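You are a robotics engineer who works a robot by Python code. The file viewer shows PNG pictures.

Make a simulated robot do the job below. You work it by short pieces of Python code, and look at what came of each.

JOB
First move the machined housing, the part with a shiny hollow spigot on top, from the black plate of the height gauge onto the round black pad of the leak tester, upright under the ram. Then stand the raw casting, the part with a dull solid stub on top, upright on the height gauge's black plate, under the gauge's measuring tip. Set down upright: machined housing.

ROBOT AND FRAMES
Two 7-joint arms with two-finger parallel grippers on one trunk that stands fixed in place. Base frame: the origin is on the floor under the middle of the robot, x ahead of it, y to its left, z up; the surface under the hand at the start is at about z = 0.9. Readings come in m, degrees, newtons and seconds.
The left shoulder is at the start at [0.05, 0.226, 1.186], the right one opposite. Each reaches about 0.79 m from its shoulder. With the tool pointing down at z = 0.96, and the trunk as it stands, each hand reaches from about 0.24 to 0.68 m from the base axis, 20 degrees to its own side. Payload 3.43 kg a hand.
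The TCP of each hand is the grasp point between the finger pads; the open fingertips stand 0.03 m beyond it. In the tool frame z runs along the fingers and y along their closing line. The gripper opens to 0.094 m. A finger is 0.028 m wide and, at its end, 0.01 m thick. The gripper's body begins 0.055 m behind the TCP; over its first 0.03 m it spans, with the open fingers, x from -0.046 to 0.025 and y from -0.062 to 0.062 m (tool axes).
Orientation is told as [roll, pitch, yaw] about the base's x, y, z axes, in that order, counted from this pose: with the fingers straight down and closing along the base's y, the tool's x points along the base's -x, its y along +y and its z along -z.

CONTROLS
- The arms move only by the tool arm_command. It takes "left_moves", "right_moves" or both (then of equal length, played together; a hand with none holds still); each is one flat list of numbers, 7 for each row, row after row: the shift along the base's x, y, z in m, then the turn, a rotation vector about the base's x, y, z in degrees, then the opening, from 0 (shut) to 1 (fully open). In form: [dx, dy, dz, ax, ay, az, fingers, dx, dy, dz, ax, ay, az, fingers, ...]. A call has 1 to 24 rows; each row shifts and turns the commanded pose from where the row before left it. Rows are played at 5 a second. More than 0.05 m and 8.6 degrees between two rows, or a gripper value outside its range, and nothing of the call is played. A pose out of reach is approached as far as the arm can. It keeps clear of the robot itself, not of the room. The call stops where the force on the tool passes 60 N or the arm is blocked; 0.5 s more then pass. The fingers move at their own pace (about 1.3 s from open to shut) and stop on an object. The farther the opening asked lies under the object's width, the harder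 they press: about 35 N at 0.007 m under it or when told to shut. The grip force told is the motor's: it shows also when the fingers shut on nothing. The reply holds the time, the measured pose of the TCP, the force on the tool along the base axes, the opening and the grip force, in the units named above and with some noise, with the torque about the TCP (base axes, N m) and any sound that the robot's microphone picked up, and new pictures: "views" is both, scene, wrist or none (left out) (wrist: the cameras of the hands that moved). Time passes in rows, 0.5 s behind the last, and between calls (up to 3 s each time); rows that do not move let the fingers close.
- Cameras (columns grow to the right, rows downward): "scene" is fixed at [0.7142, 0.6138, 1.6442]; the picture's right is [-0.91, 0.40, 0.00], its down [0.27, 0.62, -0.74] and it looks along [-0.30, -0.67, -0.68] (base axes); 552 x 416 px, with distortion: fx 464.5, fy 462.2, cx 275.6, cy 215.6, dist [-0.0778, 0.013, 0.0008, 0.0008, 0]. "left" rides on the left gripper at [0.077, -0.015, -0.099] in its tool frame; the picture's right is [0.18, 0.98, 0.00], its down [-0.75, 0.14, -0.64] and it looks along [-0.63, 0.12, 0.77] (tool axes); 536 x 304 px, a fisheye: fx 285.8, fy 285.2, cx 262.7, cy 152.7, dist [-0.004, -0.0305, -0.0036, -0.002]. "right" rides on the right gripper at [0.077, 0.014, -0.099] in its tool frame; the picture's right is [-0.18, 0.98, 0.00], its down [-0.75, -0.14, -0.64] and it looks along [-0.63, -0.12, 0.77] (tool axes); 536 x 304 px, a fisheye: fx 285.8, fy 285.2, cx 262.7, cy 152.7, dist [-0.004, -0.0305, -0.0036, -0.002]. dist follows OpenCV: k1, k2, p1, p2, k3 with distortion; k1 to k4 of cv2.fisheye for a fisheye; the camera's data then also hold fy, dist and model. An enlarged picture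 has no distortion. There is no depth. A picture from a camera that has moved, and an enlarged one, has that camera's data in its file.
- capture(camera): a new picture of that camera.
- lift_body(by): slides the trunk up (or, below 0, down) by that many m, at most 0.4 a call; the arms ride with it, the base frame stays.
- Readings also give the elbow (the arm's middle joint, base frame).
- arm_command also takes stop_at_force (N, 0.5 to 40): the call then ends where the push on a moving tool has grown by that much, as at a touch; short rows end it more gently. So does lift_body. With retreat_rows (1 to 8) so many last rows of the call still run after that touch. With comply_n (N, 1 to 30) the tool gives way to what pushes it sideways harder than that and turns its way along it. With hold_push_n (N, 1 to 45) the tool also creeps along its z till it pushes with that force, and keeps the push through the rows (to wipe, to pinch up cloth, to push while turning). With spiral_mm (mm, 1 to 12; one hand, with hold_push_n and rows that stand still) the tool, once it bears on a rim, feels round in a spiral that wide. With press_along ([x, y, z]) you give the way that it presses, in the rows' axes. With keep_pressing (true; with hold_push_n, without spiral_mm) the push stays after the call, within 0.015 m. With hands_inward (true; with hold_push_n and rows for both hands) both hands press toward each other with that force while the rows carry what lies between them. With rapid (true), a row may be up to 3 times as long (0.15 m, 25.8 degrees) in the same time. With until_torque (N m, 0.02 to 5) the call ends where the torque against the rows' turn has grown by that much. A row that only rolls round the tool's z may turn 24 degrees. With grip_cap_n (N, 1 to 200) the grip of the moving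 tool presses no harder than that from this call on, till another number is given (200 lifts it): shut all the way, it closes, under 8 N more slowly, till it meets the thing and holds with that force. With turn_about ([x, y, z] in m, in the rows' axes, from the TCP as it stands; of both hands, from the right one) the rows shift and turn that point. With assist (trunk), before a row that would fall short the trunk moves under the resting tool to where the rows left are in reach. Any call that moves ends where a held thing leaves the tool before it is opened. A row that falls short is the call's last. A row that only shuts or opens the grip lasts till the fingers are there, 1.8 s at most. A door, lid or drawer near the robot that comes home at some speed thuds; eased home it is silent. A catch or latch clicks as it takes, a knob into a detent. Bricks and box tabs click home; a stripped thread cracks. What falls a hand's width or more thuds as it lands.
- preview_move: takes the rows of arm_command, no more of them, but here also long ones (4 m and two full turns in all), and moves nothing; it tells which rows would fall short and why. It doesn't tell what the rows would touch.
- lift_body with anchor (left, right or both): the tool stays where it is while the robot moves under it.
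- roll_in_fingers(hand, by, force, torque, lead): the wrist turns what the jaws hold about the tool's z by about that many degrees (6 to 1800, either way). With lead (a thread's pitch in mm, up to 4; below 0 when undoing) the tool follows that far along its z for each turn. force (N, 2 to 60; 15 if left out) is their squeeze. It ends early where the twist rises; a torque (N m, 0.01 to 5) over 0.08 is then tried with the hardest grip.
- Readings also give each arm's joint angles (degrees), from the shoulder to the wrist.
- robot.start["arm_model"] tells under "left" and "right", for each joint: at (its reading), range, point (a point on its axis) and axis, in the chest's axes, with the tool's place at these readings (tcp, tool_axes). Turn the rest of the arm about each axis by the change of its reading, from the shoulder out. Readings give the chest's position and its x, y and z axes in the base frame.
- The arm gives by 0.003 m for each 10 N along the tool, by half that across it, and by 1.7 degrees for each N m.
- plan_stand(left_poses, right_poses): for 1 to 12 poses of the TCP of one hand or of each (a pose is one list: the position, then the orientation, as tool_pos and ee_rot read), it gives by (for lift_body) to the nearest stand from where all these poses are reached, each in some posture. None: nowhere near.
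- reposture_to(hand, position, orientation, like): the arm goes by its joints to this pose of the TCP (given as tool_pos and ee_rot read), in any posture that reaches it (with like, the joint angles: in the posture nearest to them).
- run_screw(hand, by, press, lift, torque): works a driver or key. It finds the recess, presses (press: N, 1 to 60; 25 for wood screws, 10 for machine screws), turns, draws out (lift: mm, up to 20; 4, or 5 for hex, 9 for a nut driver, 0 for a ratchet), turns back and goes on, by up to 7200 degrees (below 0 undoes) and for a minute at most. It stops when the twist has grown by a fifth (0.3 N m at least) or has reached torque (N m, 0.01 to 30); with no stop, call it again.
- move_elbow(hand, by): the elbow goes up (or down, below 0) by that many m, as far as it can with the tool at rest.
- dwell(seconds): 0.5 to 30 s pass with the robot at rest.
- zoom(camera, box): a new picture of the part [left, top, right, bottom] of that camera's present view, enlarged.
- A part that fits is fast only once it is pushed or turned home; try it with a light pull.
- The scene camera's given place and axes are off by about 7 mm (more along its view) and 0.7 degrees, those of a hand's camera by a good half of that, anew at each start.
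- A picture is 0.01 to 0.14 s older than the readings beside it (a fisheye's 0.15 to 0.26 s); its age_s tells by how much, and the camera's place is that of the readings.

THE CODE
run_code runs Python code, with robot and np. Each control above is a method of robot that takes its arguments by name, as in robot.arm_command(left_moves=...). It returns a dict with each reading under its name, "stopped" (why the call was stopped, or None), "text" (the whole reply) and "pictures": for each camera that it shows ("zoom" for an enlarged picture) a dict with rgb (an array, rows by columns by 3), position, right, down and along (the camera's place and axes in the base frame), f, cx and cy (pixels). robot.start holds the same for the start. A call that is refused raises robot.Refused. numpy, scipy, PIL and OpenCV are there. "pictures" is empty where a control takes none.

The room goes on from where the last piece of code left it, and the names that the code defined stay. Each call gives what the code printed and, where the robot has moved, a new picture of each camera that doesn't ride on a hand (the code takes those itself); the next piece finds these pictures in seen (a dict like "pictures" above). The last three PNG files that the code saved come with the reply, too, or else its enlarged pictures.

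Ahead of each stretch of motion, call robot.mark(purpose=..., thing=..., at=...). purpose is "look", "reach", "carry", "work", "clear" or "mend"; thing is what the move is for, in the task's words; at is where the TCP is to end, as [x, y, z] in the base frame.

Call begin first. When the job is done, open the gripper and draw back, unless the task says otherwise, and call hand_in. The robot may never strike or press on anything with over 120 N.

Request:
begin()

```text
The code runs in /workdir/runs/start0.
time_s: 0.0
left_tool_pos: [0.3543, 0.207, 1.2758]
left_ee_rot: [0.0, -0.1, 0.2]
left_force: [0.7, 0.2, 0.1]
left_moment: [-0.02, 0.03, 0.02]
left_grip_width: 0.0942
left_finger_force: 0.0
left_joint angles: [130.7, 46.6, -87.6, 100.5, 125.9, -114.5, 62.7]
left_elbow: [0.2206, 0.4336, 1.3329]
right_tool_pos: [0.4746, -0.1779, 1.1929]
right_ee_rot: [-0.1, 0.0, 0.0]
right_force: [0.5, 0.0, 0.7]
right_moment: [0.0, -0.03, 0.01]
right_grip_width: 0.0939
right_finger_force: 0.0
right_joint angles: [105.0, 34.4, -75.0, 84.2, -79.0, 114.3, -126.2]
right_elbow: [0.3007, -0.3801, 1.2553]
trunk travel left (down, up): [-0.214, 0.053]
chest position: [-0.0002, 0.0016, 1.1866]
chest axes: [[1.0, 0.0004, 0.0], [-0.0004, 1.0, 0.0], [0.0, 0.0, 1.0]]
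at 0 s; pictures: scene
```

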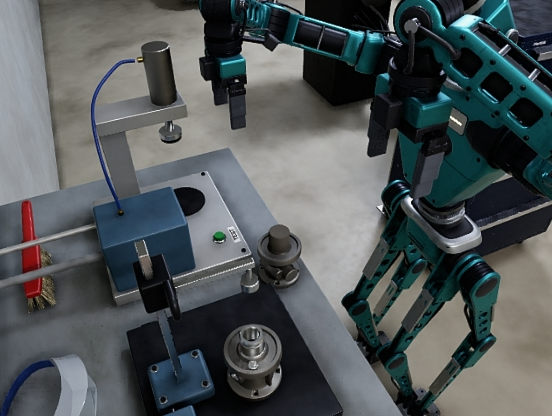

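```python
from PIL import Image
import cv2
print(robot.start.keys())
print(robot.start['arm_model'])
def save(p,name,s=1):
    im=Image.fromarray(np.array(p['rgb']).astype(np.uint8))
    if s!=1: im=im.resize((int(im.width*s),int(im.height*s)),Image.LANCZOS)
    im.save(name)
sc=robot.capture(camera='scene')['pictures']['scene']
L0=robot.capture(camera='left')['pictures']['left']
R0=robot.capture(camera='right')['pictures']['right']
for p in (sc,L0,R0): print({k:v for k,v in p.items() if k!='rgb'})
save(sc,'sc.png',2);save(L0,'l.png',2);save(R0,'r.png',2)
```

```text
dict_keys(['stopped', 'text', 'time_s', 'left_tool_pos', 'left_ee_rot', 'left_force', 'left_moment', 'left_grip_width', 'left_finger_force', 'left_joint angles', 'left_elbow', 'right_tool_pos', 'right_ee_rot', 'right_force', 'right_moment', 'right_grip_width', 'right_finger_force', 'right_joint angles', 'right_elbow', 'trunk travel left (down, up)', 'chest position', 'chest axes', 'pictures', 'arm_model'])
{'left': {'at': [130.73, 46.57, -87.57, 100.45, 125.88, -114.5, 62.68], 'range': [[-66.0, 170.0], [-23.0, 147.0], [-147.0, 147.0], [2.0, 144.0], [-164.0, 164.0], [-115.0, 115.0], [-172.0, 172.0]], 'point': [[0.05, 0.1612, 0.0], [0.05, 0.2256, 0.0], [0.0975, 0.2918, 0.0409], [0.2187, 0.4325, 0.1464], [0.2703, 0.3683, 0.1962], [0.354, 0.207, 0.2793], [0.354, 0.2069, 0.2243]], 'axis': [[0.0, -1.0, 0.0], [-0.6525, 0.0, 0.7578], [-0.521, -0.7262, -0.4486], [0.6753, -0.0291, -0.737], [-0.4189, 0.8072, -0.4157], [-0.8876, -0.4606, 0.0001], [-0.0004, 0.001, 1.0]], 'slides': [False, False, False, False, False, False, False], 'tcp': [0.3541, 0.2068, 0.0893], 'tool_axes': [[-1.0, -0.0018, -0.0004], [-0.0018, 1.0, -0.001], [0.0004, -0.001, -1.0]]}, 'right': {'at': [105.04, 34.45, -74.95, 84.23, -79.03, 114.33, -126.2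], 'range': [[-66.0, 170.0], [-23.0, 147.0], [-147.0, 147.0], [2.0, 144.0], [-164.0, 164.0], [-115.0, 115.0], [-172.0, 172.0]], 'point': [[0.05, -0.1612, 0.0], [0.05, -0.2256, 0.0], [0.1226, -0.2772, 0.0195], [0.3011, -0.3815, 0.0729], [0.3667, -0.3252, 0.1151], [0.4742, -0.1781, 0.1974], [0.4742, -0.1782, 0.1424]], 'axis': [[0.0, -1.0, 0.0], [0.2595, 0.0, -0.9657], [0.7964, -0.5657, 0.214], [-0.3924, -0.2141, 0.8945], [0.5379, 0.7355, 0.412], [-0.8072, 0.5903, 0.0], [0.0, 0.0, -1.0]], 'slides': [False, False, False, False, False, False, False], 'tcp': [0.4742, -0.1782, 0.0074], 'tool_axes': [[-1.0, -0.0003, 0.0], [-0.0003, 1.0, 0.0], [0.0, 0.0, -1.0]]}}
{'position': array([0.7142, 0.6138, 1.6442]), 'right': array([-0.9148,  0.4038,  0.    ]), 'down': array([ 0.2733,  0.6192, -0.7361]), 'along': array([-0.2973, -0.6734, -0.6768]), 'f': 464.5, 'cx': 275.6, 'cy': 215.6, 'fy': 462.2, 'dist': array([-0.0778,  0.013 ,  0.0008,  0.0008,  0.    ]), 'model': 'radial', 'age_s': 0.103}
{'position': array([0.2768, 0.1929, 1.3749]), 'right': array([-0.1869,  0.9824, -0.001 ]), 'down': array([0.753 , 0.144 , 0.6419]), 'along': array([ 0.6308,  0.1192, -0.7667]), 'f': 285.8, 'cx': 262.7, 'cy': 152.7, 'fy': 285.2, 'dist': array([-0.004 , -0.0305, -0.0036, -0.002 ]), 'model': 'fisheye', 'age_s': 0.217}
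{'position': array([ 0.3967, -0.1648,  1.2926]), 'right': array([1.840e-01, 9.829e-01, 6.000e-04]), 'down': array([ 0.7543, -0.1416,  0.6411]), 'along': array([ 0.6302, -0.1176, -0.7675]), 'f': 285.8, 'cx': 262.7, 'cy': 152.7, 'fy': 285.2, 'dist': array([-0.004 , -0.0305, -0.0036, -0.002 ]), 'model': 'fisheye', 'age_s': 0.25}
at 0 s; pictures: sc.png, l.png, r.png
```

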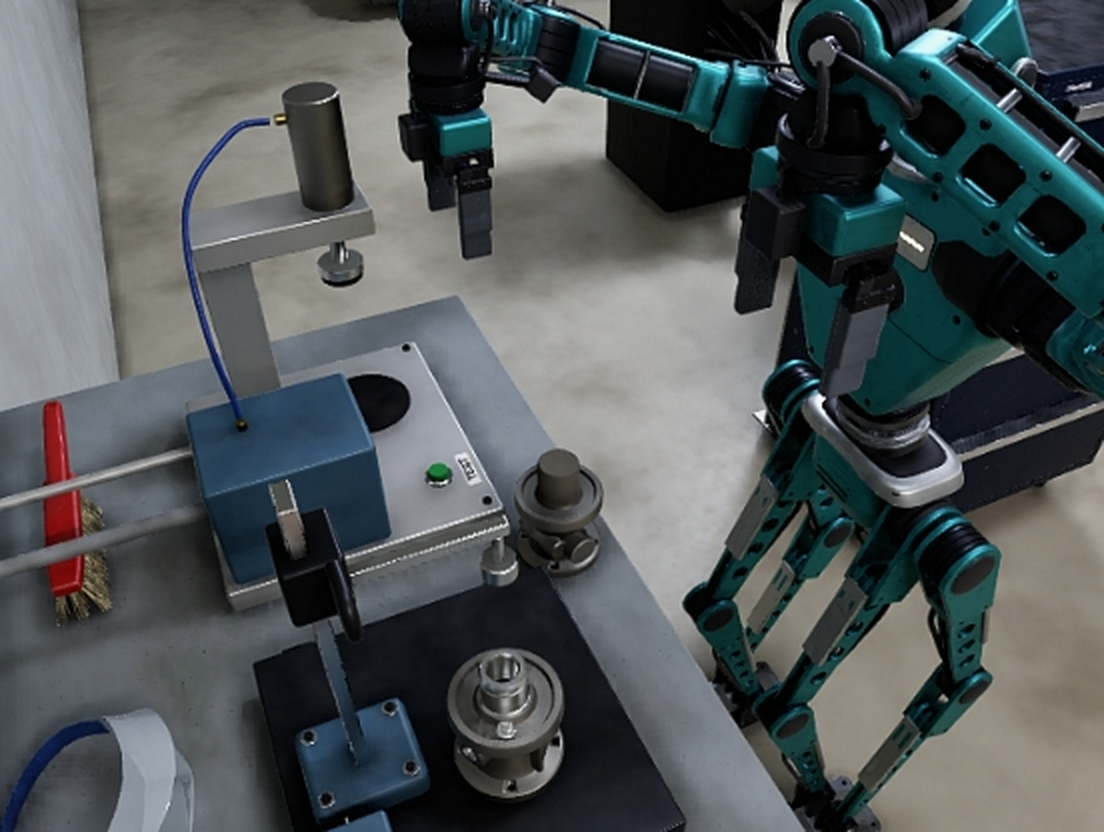

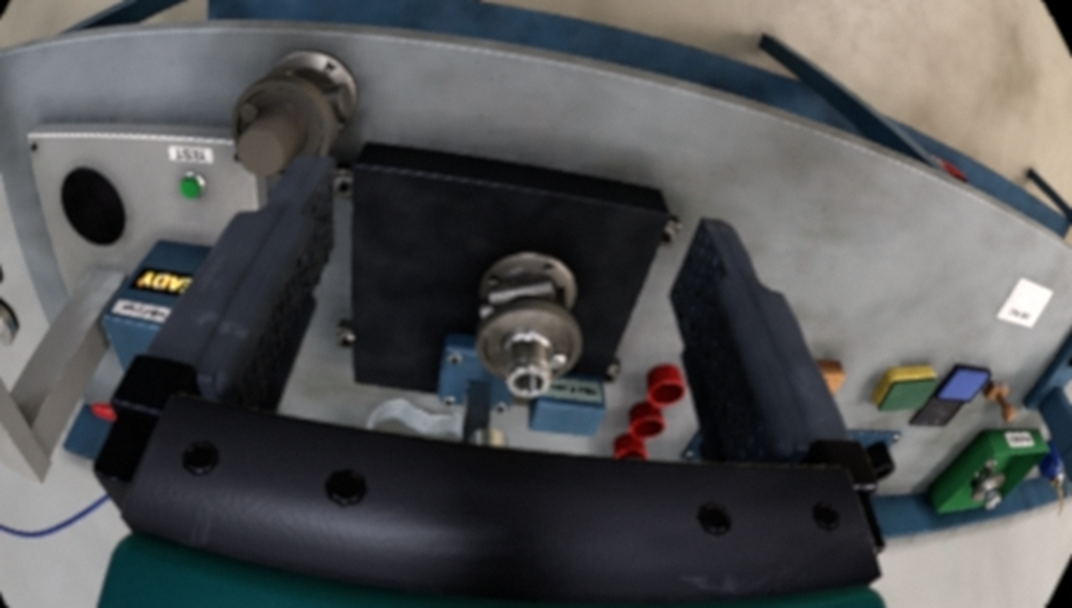

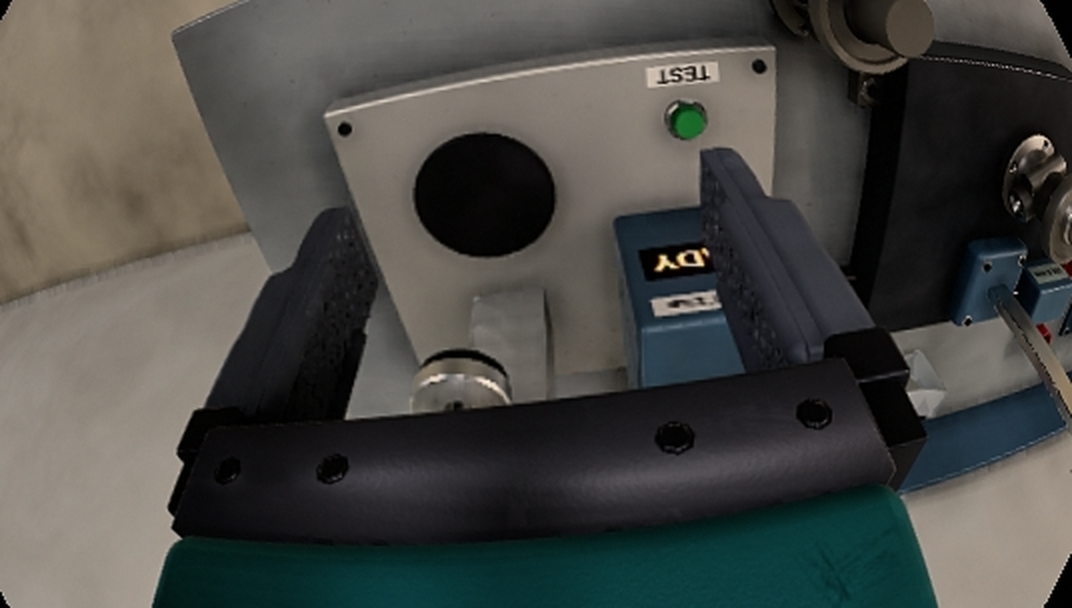

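```python
def Z(cam,box,name):
    r=robot.zoom(camera=cam,box=box); p=r['pictures']['zoom']; save(p,name); print(name,p['rgb'].shape,{k:v for k,v in p.items() if k!='rgb'}); return p
z1=Z('scene',[110,230,330,416],'z1.png')
z2=Z('scene',[70,20,290,270],'z2.png')
z3=Z('scene',[225,210,325,305],'z3.png')
```

```text
z1.png (417, 552, 3) {'position': array([0.7142, 0.6138, 1.6442]), 'right': array([-0.9148,  0.4038,  0.    ]), 'down': array([ 0.2733,  0.6192, -0.7361]), 'along': array([-0.2973, -0.6734, -0.6768]), 'f': 1010.4, 'cx': 400.7, 'cy': -31.6, 'age_s': 0.103}
z2.png (417, 552, 3) {'position': array([0.7142, 0.6138, 1.6442]), 'right': array([-0.9148,  0.4038,  0.    ]), 'down': array([ 0.2733,  0.6192, -0.7361]), 'along': array([-0.2973, -0.6734, -0.6768]), 'f': 749.7, 'cx': 435.4, 'cy': 327.5, 'age_s': 0.103}
z3.png (417, 552, 3) {'position': array([0.7142, 0.6138, 1.6442]), 'right': array([-0.9148,  0.4038,  0.    ]), 'down': array([ 0.2733,  0.6192, -0.7361]), 'along': array([-0.2973, -0.6734, -0.6768]), 'f': 2022.7, 'cx': 278.5, 'cy': 24.4, 'age_s': 0.103}
at 0 s; pictures: z1.png, z2.png, z3.png
```

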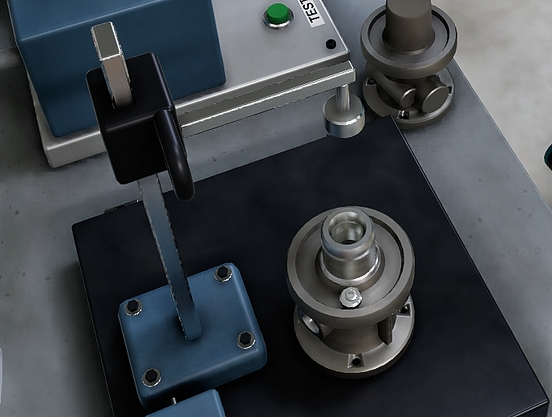

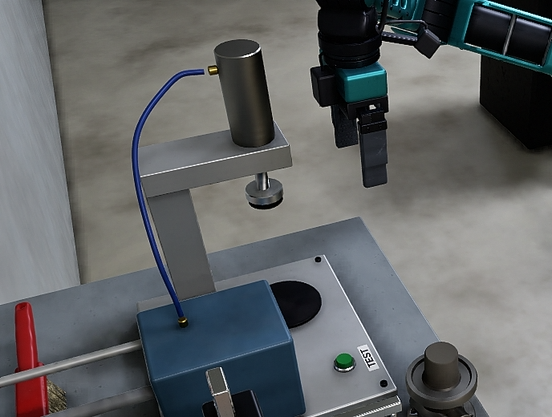

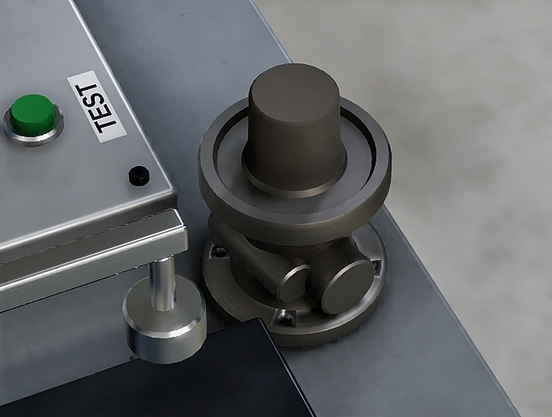

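```python
zl1=Z('left',[200,100,330,240],'zl1.png')
zl2=Z('left',[90,10,210,110],'zl2.png')
zr1=Z('right',[150,10,400,220],'zr1.png')
```

```text
zl1.png (536, 536, 3) {'position': array([0.2768, 0.1929, 1.3749]), 'right': array([-0.1869,  0.9824, -0.001 ]), 'down': array([0.753 , 0.144 , 0.6419]), 'along': array([ 0.6308,  0.1192, -0.7667]), 'f': 1044.7, 'cx': 258.4, 'cy': 198.8, 'age_s': 0.217}
zl2.png (536, 536, 3) {'position': array([0.2768, 0.1929, 1.3749]), 'right': array([-0.1869,  0.9824, -0.001 ]), 'down': array([0.753 , 0.144 , 0.6419]), 'along': array([ 0.6308,  0.1192, -0.7667]), 'f': 892.5, 'cx': 703.7, 'cy': 627.5, 'age_s': 0.217}
zr1.png (536, 536, 3) {'position': array([ 0.3967, -0.1648,  1.2926]), 'right': array([1.840e-01, 9.829e-01, 6.000e-04]), 'down': array([ 0.7543, -0.1416,  0.6411]), 'along': array([ 0.6302, -0.1176, -0.7675]), 'f': 512.3, 'cx': 236.6, 'cy': 356.3, 'age_s': 0.25}
at 0 s; pictures: zl1.png, zl2.png, zr1.png
```

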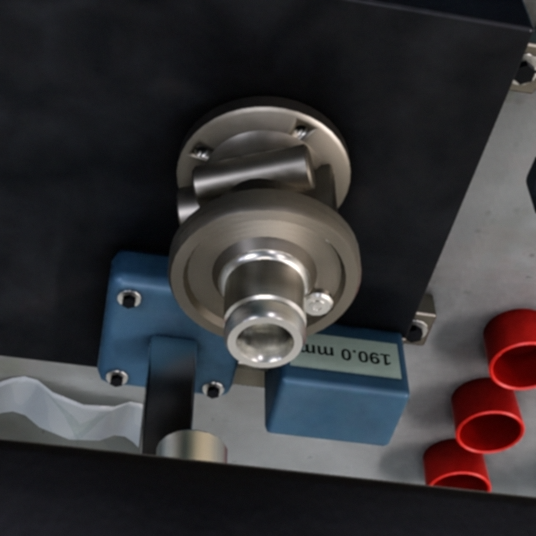

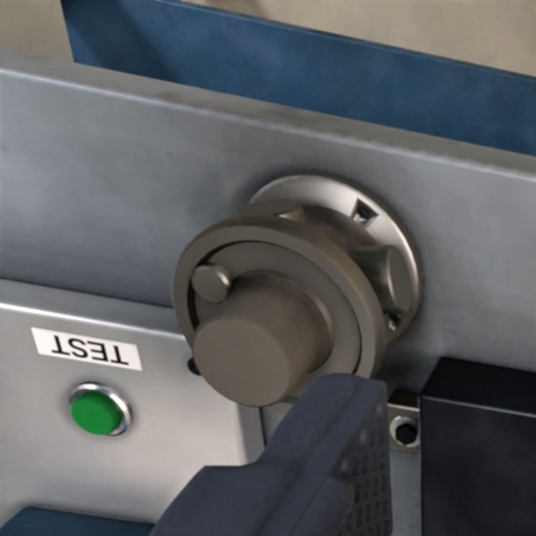

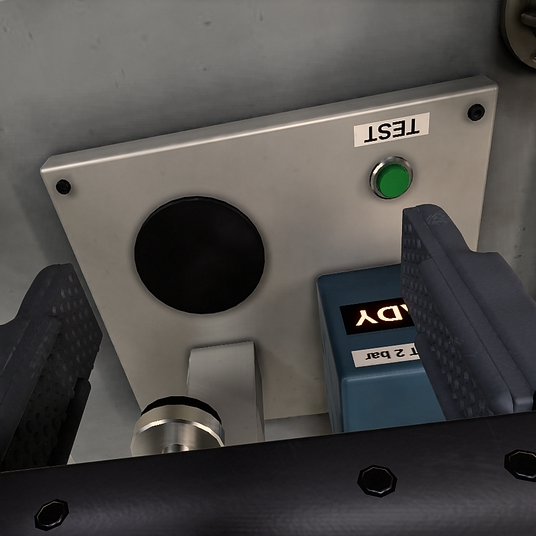

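```python
def ray(p,u,v):
    K=np.array([[p['f'],0,p['cx']],[0,p.get('fy',p['f']),p['cy']],[0,0,1.]])
    pt=np.array([[[u,v]]],float)
    m=p.get('model')
    if m=='fisheye': x,y=cv2.fisheye.undistortPoints(pt,K,np.array(p['dist'],float))[0,0]
    elif m=='radial': x,y=cv2.undistortPoints(pt,K,np.array(p['dist'],float))[0,0]
    else: x,y=(u-p['cx'])/p['f'],(v-p['cy'])/p['f']
    d=x*np.array(p['right'])+y*np.array(p['down'])+np.array(p['along'])
    return np.array(p['position'],float),d/np.linalg.norm(d)
def proj(p,X):
    X=np.atleast_2d(X).astype(float)-np.array(p['position'])
    c=np.stack([X@np.array(p['right']),X@np.array(p['down']),X@np.array(p['along'])],1)
    K=np.array([[p['f'],0,p['cx']],[0,p.get('fy',p['f']),p['cy']],[0,0,1.]])
    m=p.get('model')
    if m=='fisheye': return cv2.fisheye.projectPoints(c[None],np.zeros(3),np.zeros(3),K,np.array(p['dist'],float))[0].reshape(-1,2)
    if m=='radial': return cv2.projectPoints(c,np.zeros(3),np.zeros(3),K,np.array(p['dist'],float))[0].reshape(-1,2)
    return np.stack([c[:,0]/c[:,2]*p['f']+p['cx'],c[:,1]/c[:,2]*p['f']+p['cy']],1)
def tri(*obs):
    A=np.zeros((3,3));b=np.zeros(3);rs=[ray(*o) for o in obs]
    for o,d in rs:
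        M=np.eye(3)-np.outer(d,d);A+=M;b+=M@o
    X=np.linalg.solve(A,b)
    return X.round(4),[round(float(np.linalg.norm(np.cross(X-o,d))),4) for o,d in rs]
def onz(p,u,v,z):
    o,d=ray(p,u,v);return (o+d*(z-o[2])/d[2]).round(4)
print('spigot top',tri((z1,347,227),(zl1,265,341)))
print('stub top',tri((z3,294,94),(zl2,240,362),(R0,909/2,26/2)))
print('button',tri((z3,32,110),(zl2,93,413),(zr1,394,181)))
print('screw near',tri((z3,139,174),(zr1,477,112),(zl2,193,367)))
print('screw far',tri((z2,318,259),(zr1,63,187),(L0,34/2,147/2)))
print('pad',tri((z2,291,304),(zr1,200,256),(L0,93/2,206/2)))
print('ram',tri((z2,264,190),(zr1,178,440)))
print('plate corner',tri((z3,262,319),(zl2,421,395)))
print('plate corner2',tri((z1,548,403),(zl1,531,29)))
print('gauge screws',tri((z1,224,271),(zl1,129,299)),tri((z1,133,306),(zl1,117,378)),tri((z1,151,376),(zl1,213,391)))
```

```text
spigot top (array([0.5977, 0.2586, 1.0751]), [0.0024, 0.0024])
stub top (array([0.4591, 0.0356, 1.0235]), [0.007, 0.0028, 0.0047])
button (array([ 0.5453, -0.0805,  0.9437]), [0.0055, 0.0022, 0.0035])
screw near (array([ 0.5116, -0.0265,  0.937 ]), [0.0071, 0.0039, 0.0036])
screw far (array([ 0.5094, -0.3072,  0.9416]), [0.0048, 0.0024, 0.0025])
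pad (array([ 0.579 , -0.2233,  0.941 ]), [0.0073, 0.0049, 0.0038])
ram (array([ 0.5817, -0.2287,  1.1251]), [0.0, 0.0])
plate corner (array([0.4958, 0.0935, 0.9551]), [0.0043, 0.0043])
plate corner2 (array([0.4981, 0.3675, 0.9502]), [0.004, 0.004])
gauge screws (array([0.6747, 0.2012, 0.9862]), [0.0028, 0.0028]) (array([0.7413, 0.2012, 0.9846]), [0.0024, 0.0024]) (array([0.7419, 0.2567, 0.9848]), [0.0026, 0.0026])
at 0 s; pictures: none, as the robot has not moved
```

```python
z4=Z('scene',[180,0,320,140],'z4.png')
z5=Z('scene',[340,20,500,210],'z5.png')
z6=Z('scene',[205,310,300,410],'z6.png')
print(proj(z4,R0['position']),proj(z5,L0['position']))
for h,z in (('right',z4),('left',z5)):
    t=np.array(robot.start[h+'_tool_pos'])
    print(h,proj(z,[t+[sx*0.014,sy,-0.03] for sy in (0.057,-0.047) for sx in (1,-1)]).round(1))
```

```text
z4.png (417, 552, 3) {'position': array([0.7142, 0.6138, 1.6442]), 'right': array([-0.9148,  0.4038,  0.    ]), 'down': array([ 0.2733,  0.6192, -0.7361]), 'along': array([-0.2973, -0.6734, -0.6768]), 'f': 1333.9, 'cx': 351.5, 'cy': 635.9, 'age_s': 0.103}
z5.png (417, 552, 3) {'position': array([0.7142, 0.6138, 1.6442]), 'right': array([-0.9148,  0.4038,  0.    ]), 'down': array([ 0.2733,  0.6192, -0.7361]), 'along': array([-0.2973, -0.6734, -0.6768]), 'f': 981.2, 'cx': -36.8, 'cy': 429.0, 'age_s': 0.103}
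z6.png (417, 552, 3) {'position': array([0.7142, 0.6138, 1.6442]), 'right': array([-0.9148,  0.4038,  0.    ]), 'down': array([ 0.2733,  0.6192, -0.7361]), 'along': array([-0.2973, -0.6734, -0.6768]), 'f': 1879.6, 'cx': 371.1, 'cy': -385.3, 'age_s': 0.103}
[[314.20831305 153.09604677]] [[342.30598774 129.35238508]]
right [[215.8 392. ]
 [255.2 382.9]
 [167.2 320.1]
 [204.2 312.3]]
left [[245.9 400.2]
 [282.9 388.4]
 [155.9 310. ]
 [190.2 300.5]]
at 0 s; pictures: z4.png, z5.png, z6.png
```

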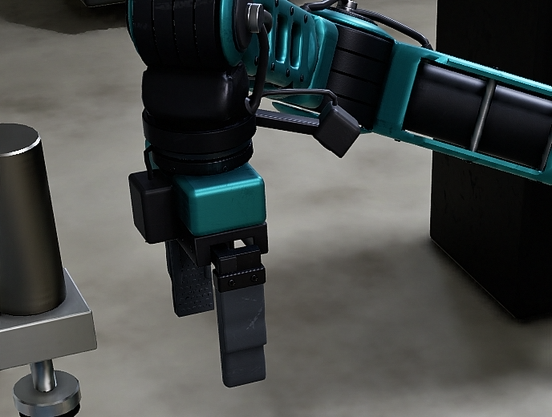

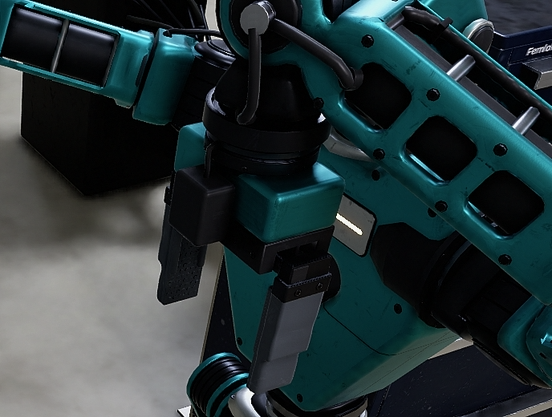

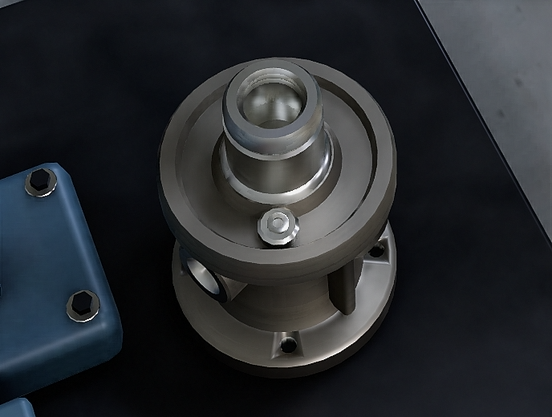

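```python
zr2=Z('right',[370,0,536,180],'zr2.png')
zl3=Z('left',[0,50,140,250],'zl3.png')
z7=Z('scene',[85,160,275,320],'z7.png')
```

```text
zr2.png (536, 536, 3) {'position': array([ 0.3967, -0.1648,  1.2926]), 'right': array([1.840e-01, 9.829e-01, 6.000e-04]), 'down': array([ 0.7543, -0.1416,  0.6411]), 'along': array([ 0.6302, -0.1176, -0.7675]), 'f': 233.0, 'cx': 36.1, 'cy': 499.5, 'age_s': 0.25}
zl3.png (536, 536, 3) {'position': array([0.2768, 0.1929, 1.3749]), 'right': array([-0.1869,  0.9824, -0.001 ]), 'down': array([0.753 , 0.144 , 0.6419]), 'along': array([ 0.6308,  0.1192, -0.7667]), 'f': 450.7, 'cx': 724.6, 'cy': 276.8, 'age_s': 0.217}
z7.png (417, 552, 3) {'position': array([0.7142, 0.6138, 1.6442]), 'right': array([-0.9148,  0.4038,  0.    ]), 'down': array([ 0.2733,  0.6192, -0.7361]), 'along': array([-0.2973, -0.6734, -0.6768]), 'f': 1185.4, 'cx': 524.3, 'cy': 144.8, 'age_s': 0.103}
at 0 s; pictures: zr2.png, zl3.png, z7.png
```

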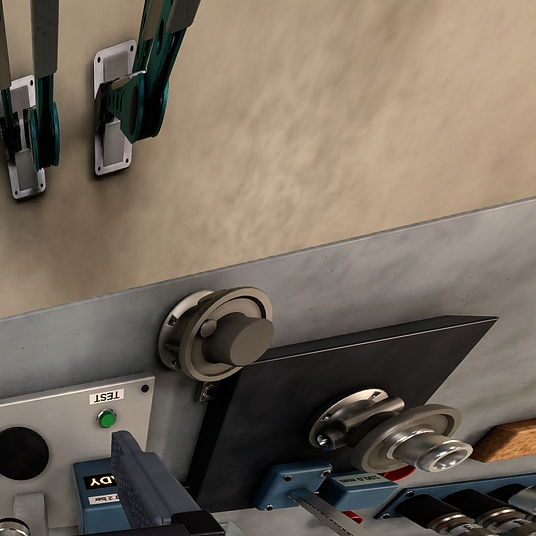

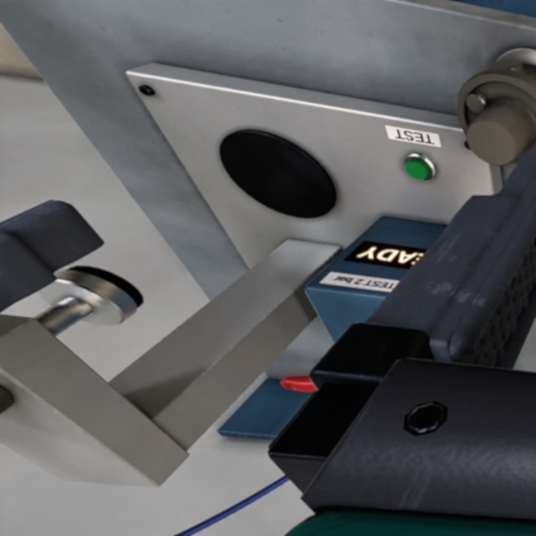

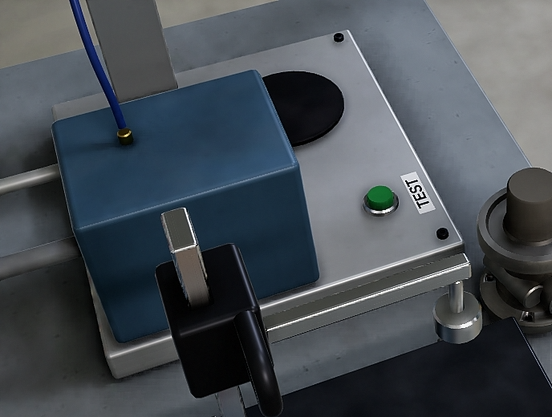

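```python
from scipy.optimize import least_squares
from scipy.spatial.transform import Rotation as Rot
for p in (sc,z1,z2,z3,z4,z5,z6,z7): p['cam']=0
for p in (L0,zl1,zl2,zl3): p['cam']=1
for p in (R0,zr1,zr2): p['cam']=2
def corr(p,C):
    c=C[p['cam']];q=dict(p)
    B=np.stack([p['right'],p['down'],p['along']],1)
    q['position']=np.array(p['position'])+B@c[:3]
    B2=B@Rot.from_rotvec(c[3:]).as_matrix()
    q['right'],q['down'],q['along']=B2.T
    return q
OBS={'spig':[(z6,272.5,95),(zl1,265,341),(zr2,448,459)],
'stub':[(z3,294,94),(zl2,240,362),(zr2,252,342.5)],
'button':[(z3,32,110),(zl2,93,413),(zr1,394,181)],
'scrN':[(z3,139,174),(zr1,477,112)],
'scrF':[(z7,338.5,36.5),(zr1,63,187),(zl3,146,91)],
'pc1':[(z3,262,319),(zl2,421,395)],
'pc2':[(z1,548,403),(zl1,531,29),(zr2,498,318)],
'g1':[(z6,41,179),(zl1,129,300),(zr2,288,478)],
'g4':[(z6,83,304),(zr2,326,474)],
'g2':[(z1,133,305),(zl1,117,379)],
'g3':[(z1,151,375),(zl1,213,392)],
'plug':[(z6,278,221),(zl1,319,305)],
'boxTL':[(z7,256,71),(zr1,343,378),(zl3,307,289)],
'tcF':[(z7,349,30),(zr1,41,170),(zl3,127,72)],
'lab1':[(z3,94,70),(zl2,31,327),(zr1,354,125)],
'lab2':[(z3,127,134),(zl2,136,345),(zr1,430,112)],
'lab3':[(z3,99,143),(zl2,143,371),(zr1,429,134)],
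'lab4':[(z3,67,78),(zl2,39,354),(zr1,355,147)],
}
KN=[]
for h,z,pts in (('right',z4,[(245,382.5),(195,313)]),('left',z5,[(272,388),(180,300)])):
    t=np.array(robot.start[h+'_tool_pos'])
    KN+= [(z,t+[0,0.057,-0.03],pts[0]),(z,t+[0,-0.047,-0.03],pts[1])]
def BA():
    names=list(OBS)
    x0=np.concatenate([np.zeros(18)]+[tri(*OBS[n])[0] for n in names])
    def res(x):
        C=x[:18].reshape(3,6);P=dict(zip(names,x[18:].reshape(-1,3)));r=[]
        for n in names:
            for p,u,v in OBS[n]: r+=list((proj(corr(p,C),P[n])[0]-[u,v])/1.0)
        for p,X,uv in KN: r+=list((proj(corr(p,C),X)[0]-uv)/2.0)
        r+=list(C[0,:3]/[.005,.005,.008])+list(C[0,3:]/np.radians(.5))
        for i in (1,2): r+=list(C[i,:3]/[.003,.003,.004])+list(C[i,3:]/np.radians(.3))
        r+=[(P['pc1'][2]-P['pc2'][2])/.001,(P['scrN'][2]-P['scrF'][2])/.0007,(P['g1'][2]-P['g3'][2])/.001]
        return np.array(r)
    s=least_squares(res,x0,x_scale=0.01)
    return s.x[:18].reshape(3,6),dict(zip(names,s.x[18:].reshape(-1,3))),s
C,P,s=BA()
print(s.cost,np.abs(s.fun).max());print(C[:,:3].round(4),np.degrees(C[:,3:]).round(2))
for n in P: print(n,P[n].round(4))
def T(*obs): return tri(*[(corr(p,C),u,v) for p,u,v in obs])
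def OZ(p,u,v,z): return onz(corr(p,C),u,v,z)
print('pad',T((zr1,200,256),(zl3,278,173)))
```

```text
17.108890132513004 1.3783627647104595
[[-0.0025  0.0056 -0.0005]
 [ 0.0031 -0.0019  0.0022]
 [-0.     -0.0013 -0.0045]] [[ 0.17 -0.23 -0.06]
 [-0.08  0.1   0.39]
 [-0.02  0.31 -0.29]]
spig [0.6015 0.2604 1.0707]
stub [0.4594 0.0392 1.0215]
button [ 0.5473 -0.079   0.9381]
scrN [ 0.5129 -0.0236  0.9317]
scrF [ 0.5125 -0.3129  0.9316]
pc1 [0.4993 0.0939 0.9482]
pc2 [0.5011 0.3698 0.948 ]
g1 [0.6799 0.2031 0.9811]
g4 [0.6802 0.2594 0.9808]
g2 [0.7459 0.2029 0.9805]
g3 [0.7463 0.2587 0.9813]
plug [0.6111 0.2877 1.0363]
boxTL [ 0.6215 -0.1357  1.0541]
tcF [ 0.4991 -0.3254  0.9266]
lab1 [ 0.5076 -0.1032  0.9292]
lab2 [ 0.5081 -0.0534  0.9294]
lab3 [ 0.5226 -0.0532  0.929 ]
lab4 [ 0.5221 -0.1032  0.9293]
pad (array([ 0.5831, -0.2275,  0.9325]), [0.0009, 0.0009])
at 0 s; pictures: none, as the robot has not moved
```

```python
def circ(c,r,n=90):
    a=np.linspace(0,2*np.pi,n);return np.stack([c[0]+r*np.cos(a),c[1]+r*np.sin(a),np.full(n,c[2])],1)
def overlay(p,curves,name=None,s=2,cor=True):
    im=cv2.resize(np.array(p['rgb']).astype(np.uint8),None,fx=s,fy=s,interpolation=cv2.INTER_CUBIC)
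    im=(255*(im/255.)**0.7).astype(np.uint8)
    q=corr(p,C) if cor else p
    cols=[(255,0,0),(0,255,0),(255,255,0),(0,255,255),(255,0,255),(255,128,0)]
    for i,cu in enumerate(curves):
        uv=(proj(q,cu)+.5)*s-.5
        for u,v in uv:
            if abs(u)<5000 and abs(v)<5000: cv2.circle(im,(int(round(u)),int(round(v))),1,cols[i%6],-1)
    if name: Image.fromarray(im).save(name)
    return im
def zon(p,u,v,xy):
    o,d=ray(corr(p,C),u,v);t=(np.array(xy)-o[:2])@d[:2]/(d[:2]@d[:2]);X=o+t*d
    return X.round(4),round(t*d@np.array(p['along'])/p['f']*1000,4)
H=P['spig'][:2];S=P['stub'][:2]
print('housing flange top',zon(z6,277,154,H),zon(zl1,265,270,H))
print('housing base',zon(z6,284,275,H),zon(zl1,264,172,H))
print('tip top',zon(z3,164,304,H),'tip bottom',zon(z3,167,334,H))
print('cast flange',zon(z3,294,159,S),zon(zl2,274,318,S),'base',zon(z3,295,258,S))
print('ram',T((z4,46,393),(zl3,85,298)),zon(zr1,181,418,(0.583,-0.2275)),zon(zl3,108,287,(0.583,-0.2275)))
hm=[circ([*H,1.0707],.015),circ([*H,1.034],.041),circ([*H,0.948],.043),circ([*H,1.04],.016)]
overlay(z6,hm,'o1.png');overlay(zl1,hm+[circ([*H,1.138],.0125)],'o2.png')
overlay(z3,[circ([*S,1.0215],.019),circ([*S,.985],.042),circ([*S,.9],.044),circ([*H,1.138],.0125)],'o3.png');
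```

```text
housing flange top (array([0.6011, 0.2605, 1.033 ]), np.float64(0.3648)) (array([0.6014, 0.2612, 1.0276]), np.float64(0.4565))
housing base (array([0.6015, 0.2604, 0.945 ]), np.float64(0.3965)) (array([0.6013, 0.2613, 0.9559]), np.float64(0.5092))
tip top (array([0.5994, 0.2611, 1.1908]), np.float64(0.2863)) tip bottom (array([0.5991, 0.2612, 1.1773]), np.float64(0.2908))
cast flange (array([0.4594, 0.0392, 0.9798]), np.float64(0.4513)) (array([0.4579, 0.0374, 0.979 ]), np.float64(0.4449)) base (array([0.4588, 0.0395, 0.9122]), np.float64(0.4739))
ram (array([ 0.589 , -0.2319,  1.121 ]), [0.0004, 0.0004]) (array([ 0.5829, -0.2278,  1.1087]), np.float64(0.5278)) (array([ 0.5862, -0.2252,  1.1107]), np.float64(0.7671))
at 0 s; pictures: o1.png, o2.png, o3.png
```

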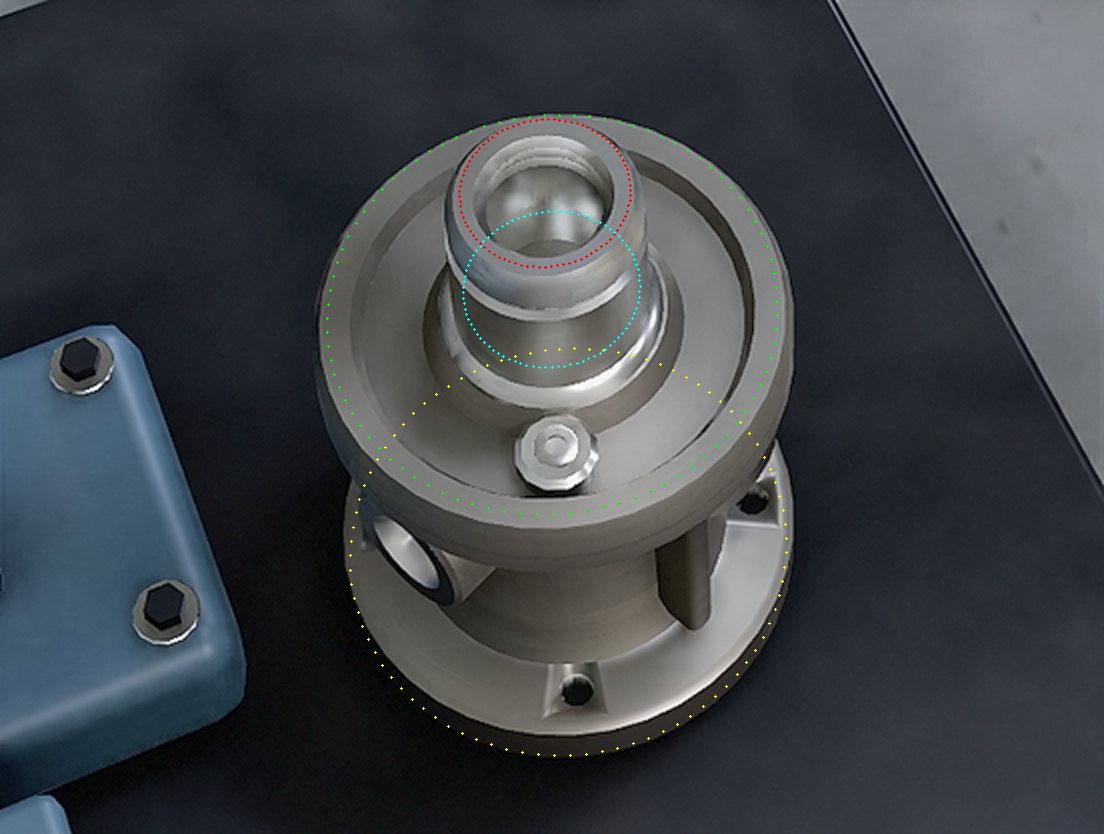

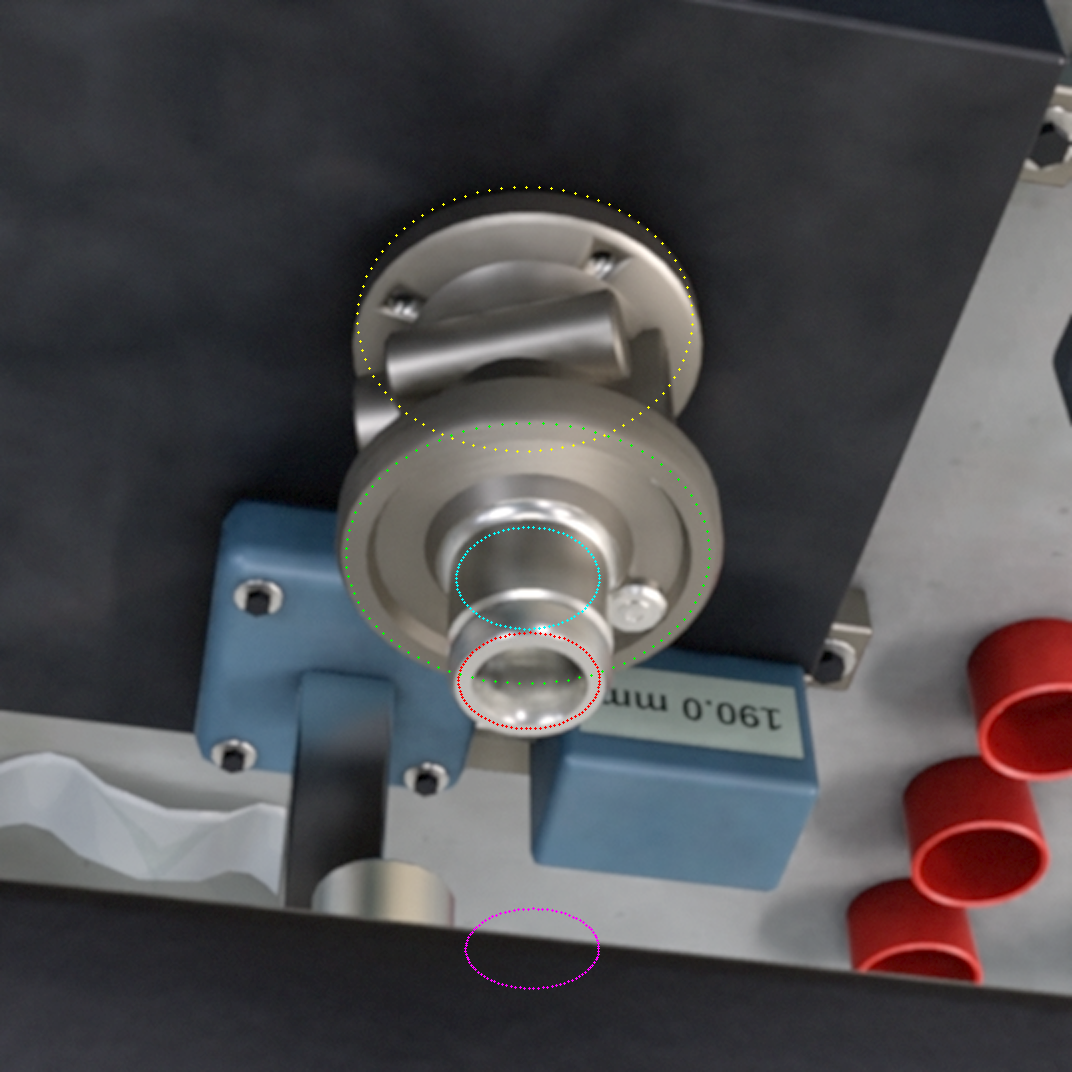

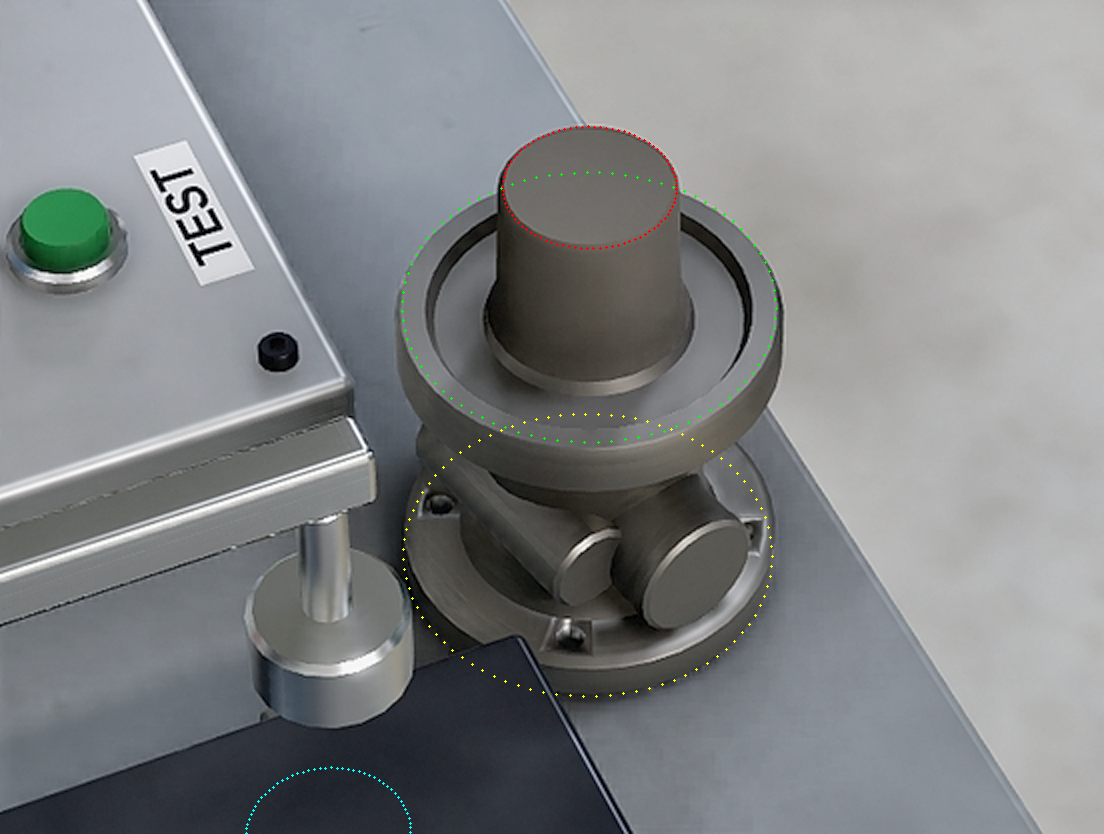

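```python
def fitc(obs,x0):
    def res(x):
        r=[]
        for p,pts in obs:
            q=corr(p,C)
            for u,v in pts:
                o,d=ray(q,u,v);X=o+d*(x[2]-o[2])/d[2]
                r.append(np.hypot(*(X[:2]-x[:2]))-x[3])
        return np.array(r)*1000
    s=least_squares(res,x0,x_scale=0.01);return s.x.round(4),np.abs(s.fun).max().round(2)
tip,e=fitc([(z3,[(126,340),(140,357),(166,362.5),(190,356),(206,337)]),(zl1,[(157,449),(170,434),(191,429.5),(212,434),(226,449)])],[.59,.231,1.14,.0125]);print('tip',tip,e)
pad,e=fitc([(zr1,[(135,255),(198,196),(265,258),(203,314)]),(zl3,[(220,153),(250,128.5),(336,195),(308,217)]),(z7,[(344,103),(295,71)])],[.583,-.2275,.932,.045]);print('pad',pad,e)
ram=[*pad[:2],1.105]
print('cyl top',zon(z2,238,48,pad[:2]))
for uv in [(93,312),(96,348),(64,267)]: print([OZ(z4,*uv,z) for z in (1.15,1.17,1.19)])
print('gauge arm end',[OZ(z3,186,225,z) for z in (1.18,1.19,1.2)])
print('table edge',OZ(sc,229,148,.9),OZ(sc,400,412,.9))
print('box',[OZ(z7,*uv,1.054) for uv in [(256,71),(299,165),(73,227),(52,122)]])
a=overlay(z4,[circ(ram,.023),circ([*pad[:2],1.121],.025)],s=2)
b=overlay(zr1,[circ(ram,.023),circ([*pad[:2],1.121],.025),circ(pad,pad[3])],'o2.png')
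c=overlay(zl3,[circ(ram,.023),circ([*pad[:2],1.121],.025),circ(pad,pad[3])],'o3.png')
z8=Z('scene',[130,80,210,160],'z8.png');z8['cam']=0
overlay(z8,[circ(ram,.023),circ([*pad[:2],1.121],.025)],'o1.png');
import os;os.remove('z8.png')
```

```text
tip [0.5895 0.231  1.1402 0.0129] 0.57
pad [ 0.5872 -0.2284  0.9317  0.0521] 1.63
cyl top (array([ 0.5892, -0.2287,  1.3073]), np.float64(1.1111))
[array([ 0.537 , -0.2793,  1.15  ]), array([ 0.5444, -0.2428,  1.17  ]), array([ 0.5518, -0.2063,  1.19  ])]
[array([ 0.549 , -0.2279,  1.15  ]), array([ 0.5559, -0.1935,  1.17  ]), array([ 0.5628, -0.1591,  1.19  ])]
[array([ 0.5386, -0.3577,  1.15  ]), array([ 0.5459, -0.318 ,  1.17  ]), array([ 0.5533, -0.2782,  1.19  ])]
gauge arm end [array([0.5792, 0.2263, 1.18  ]), array([0.5822, 0.2348, 1.19  ]), array([0.5852, 0.2433, 1.2   ])]
table edge [ 0.4015 -0.4397  0.9   ] [0.4004 0.393  0.9   ]
box [array([ 0.6211, -0.1356,  1.054 ]), array([ 0.6193, -0.0172,  1.054 ]), array([ 0.7773, -0.0194,  1.054 ]), array([ 0.7762, -0.1374,  1.054 ])]
z8.png (417, 552, 3) {'position': array([0.7142, 0.6138, 1.6442]), 'right': array([-0.9148,  0.4038,  0.    ]), 'down': array([ 0.2733,  0.6192, -0.7361]), 'along': array([-0.2973, -0.6734, -0.6768]), 'f': 2353.1, 'cx': 817.3, 'cy': 701.2, 'age_s': 0.103}
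at 0 s; pictures: o2.png, o3.png, o1.png
```

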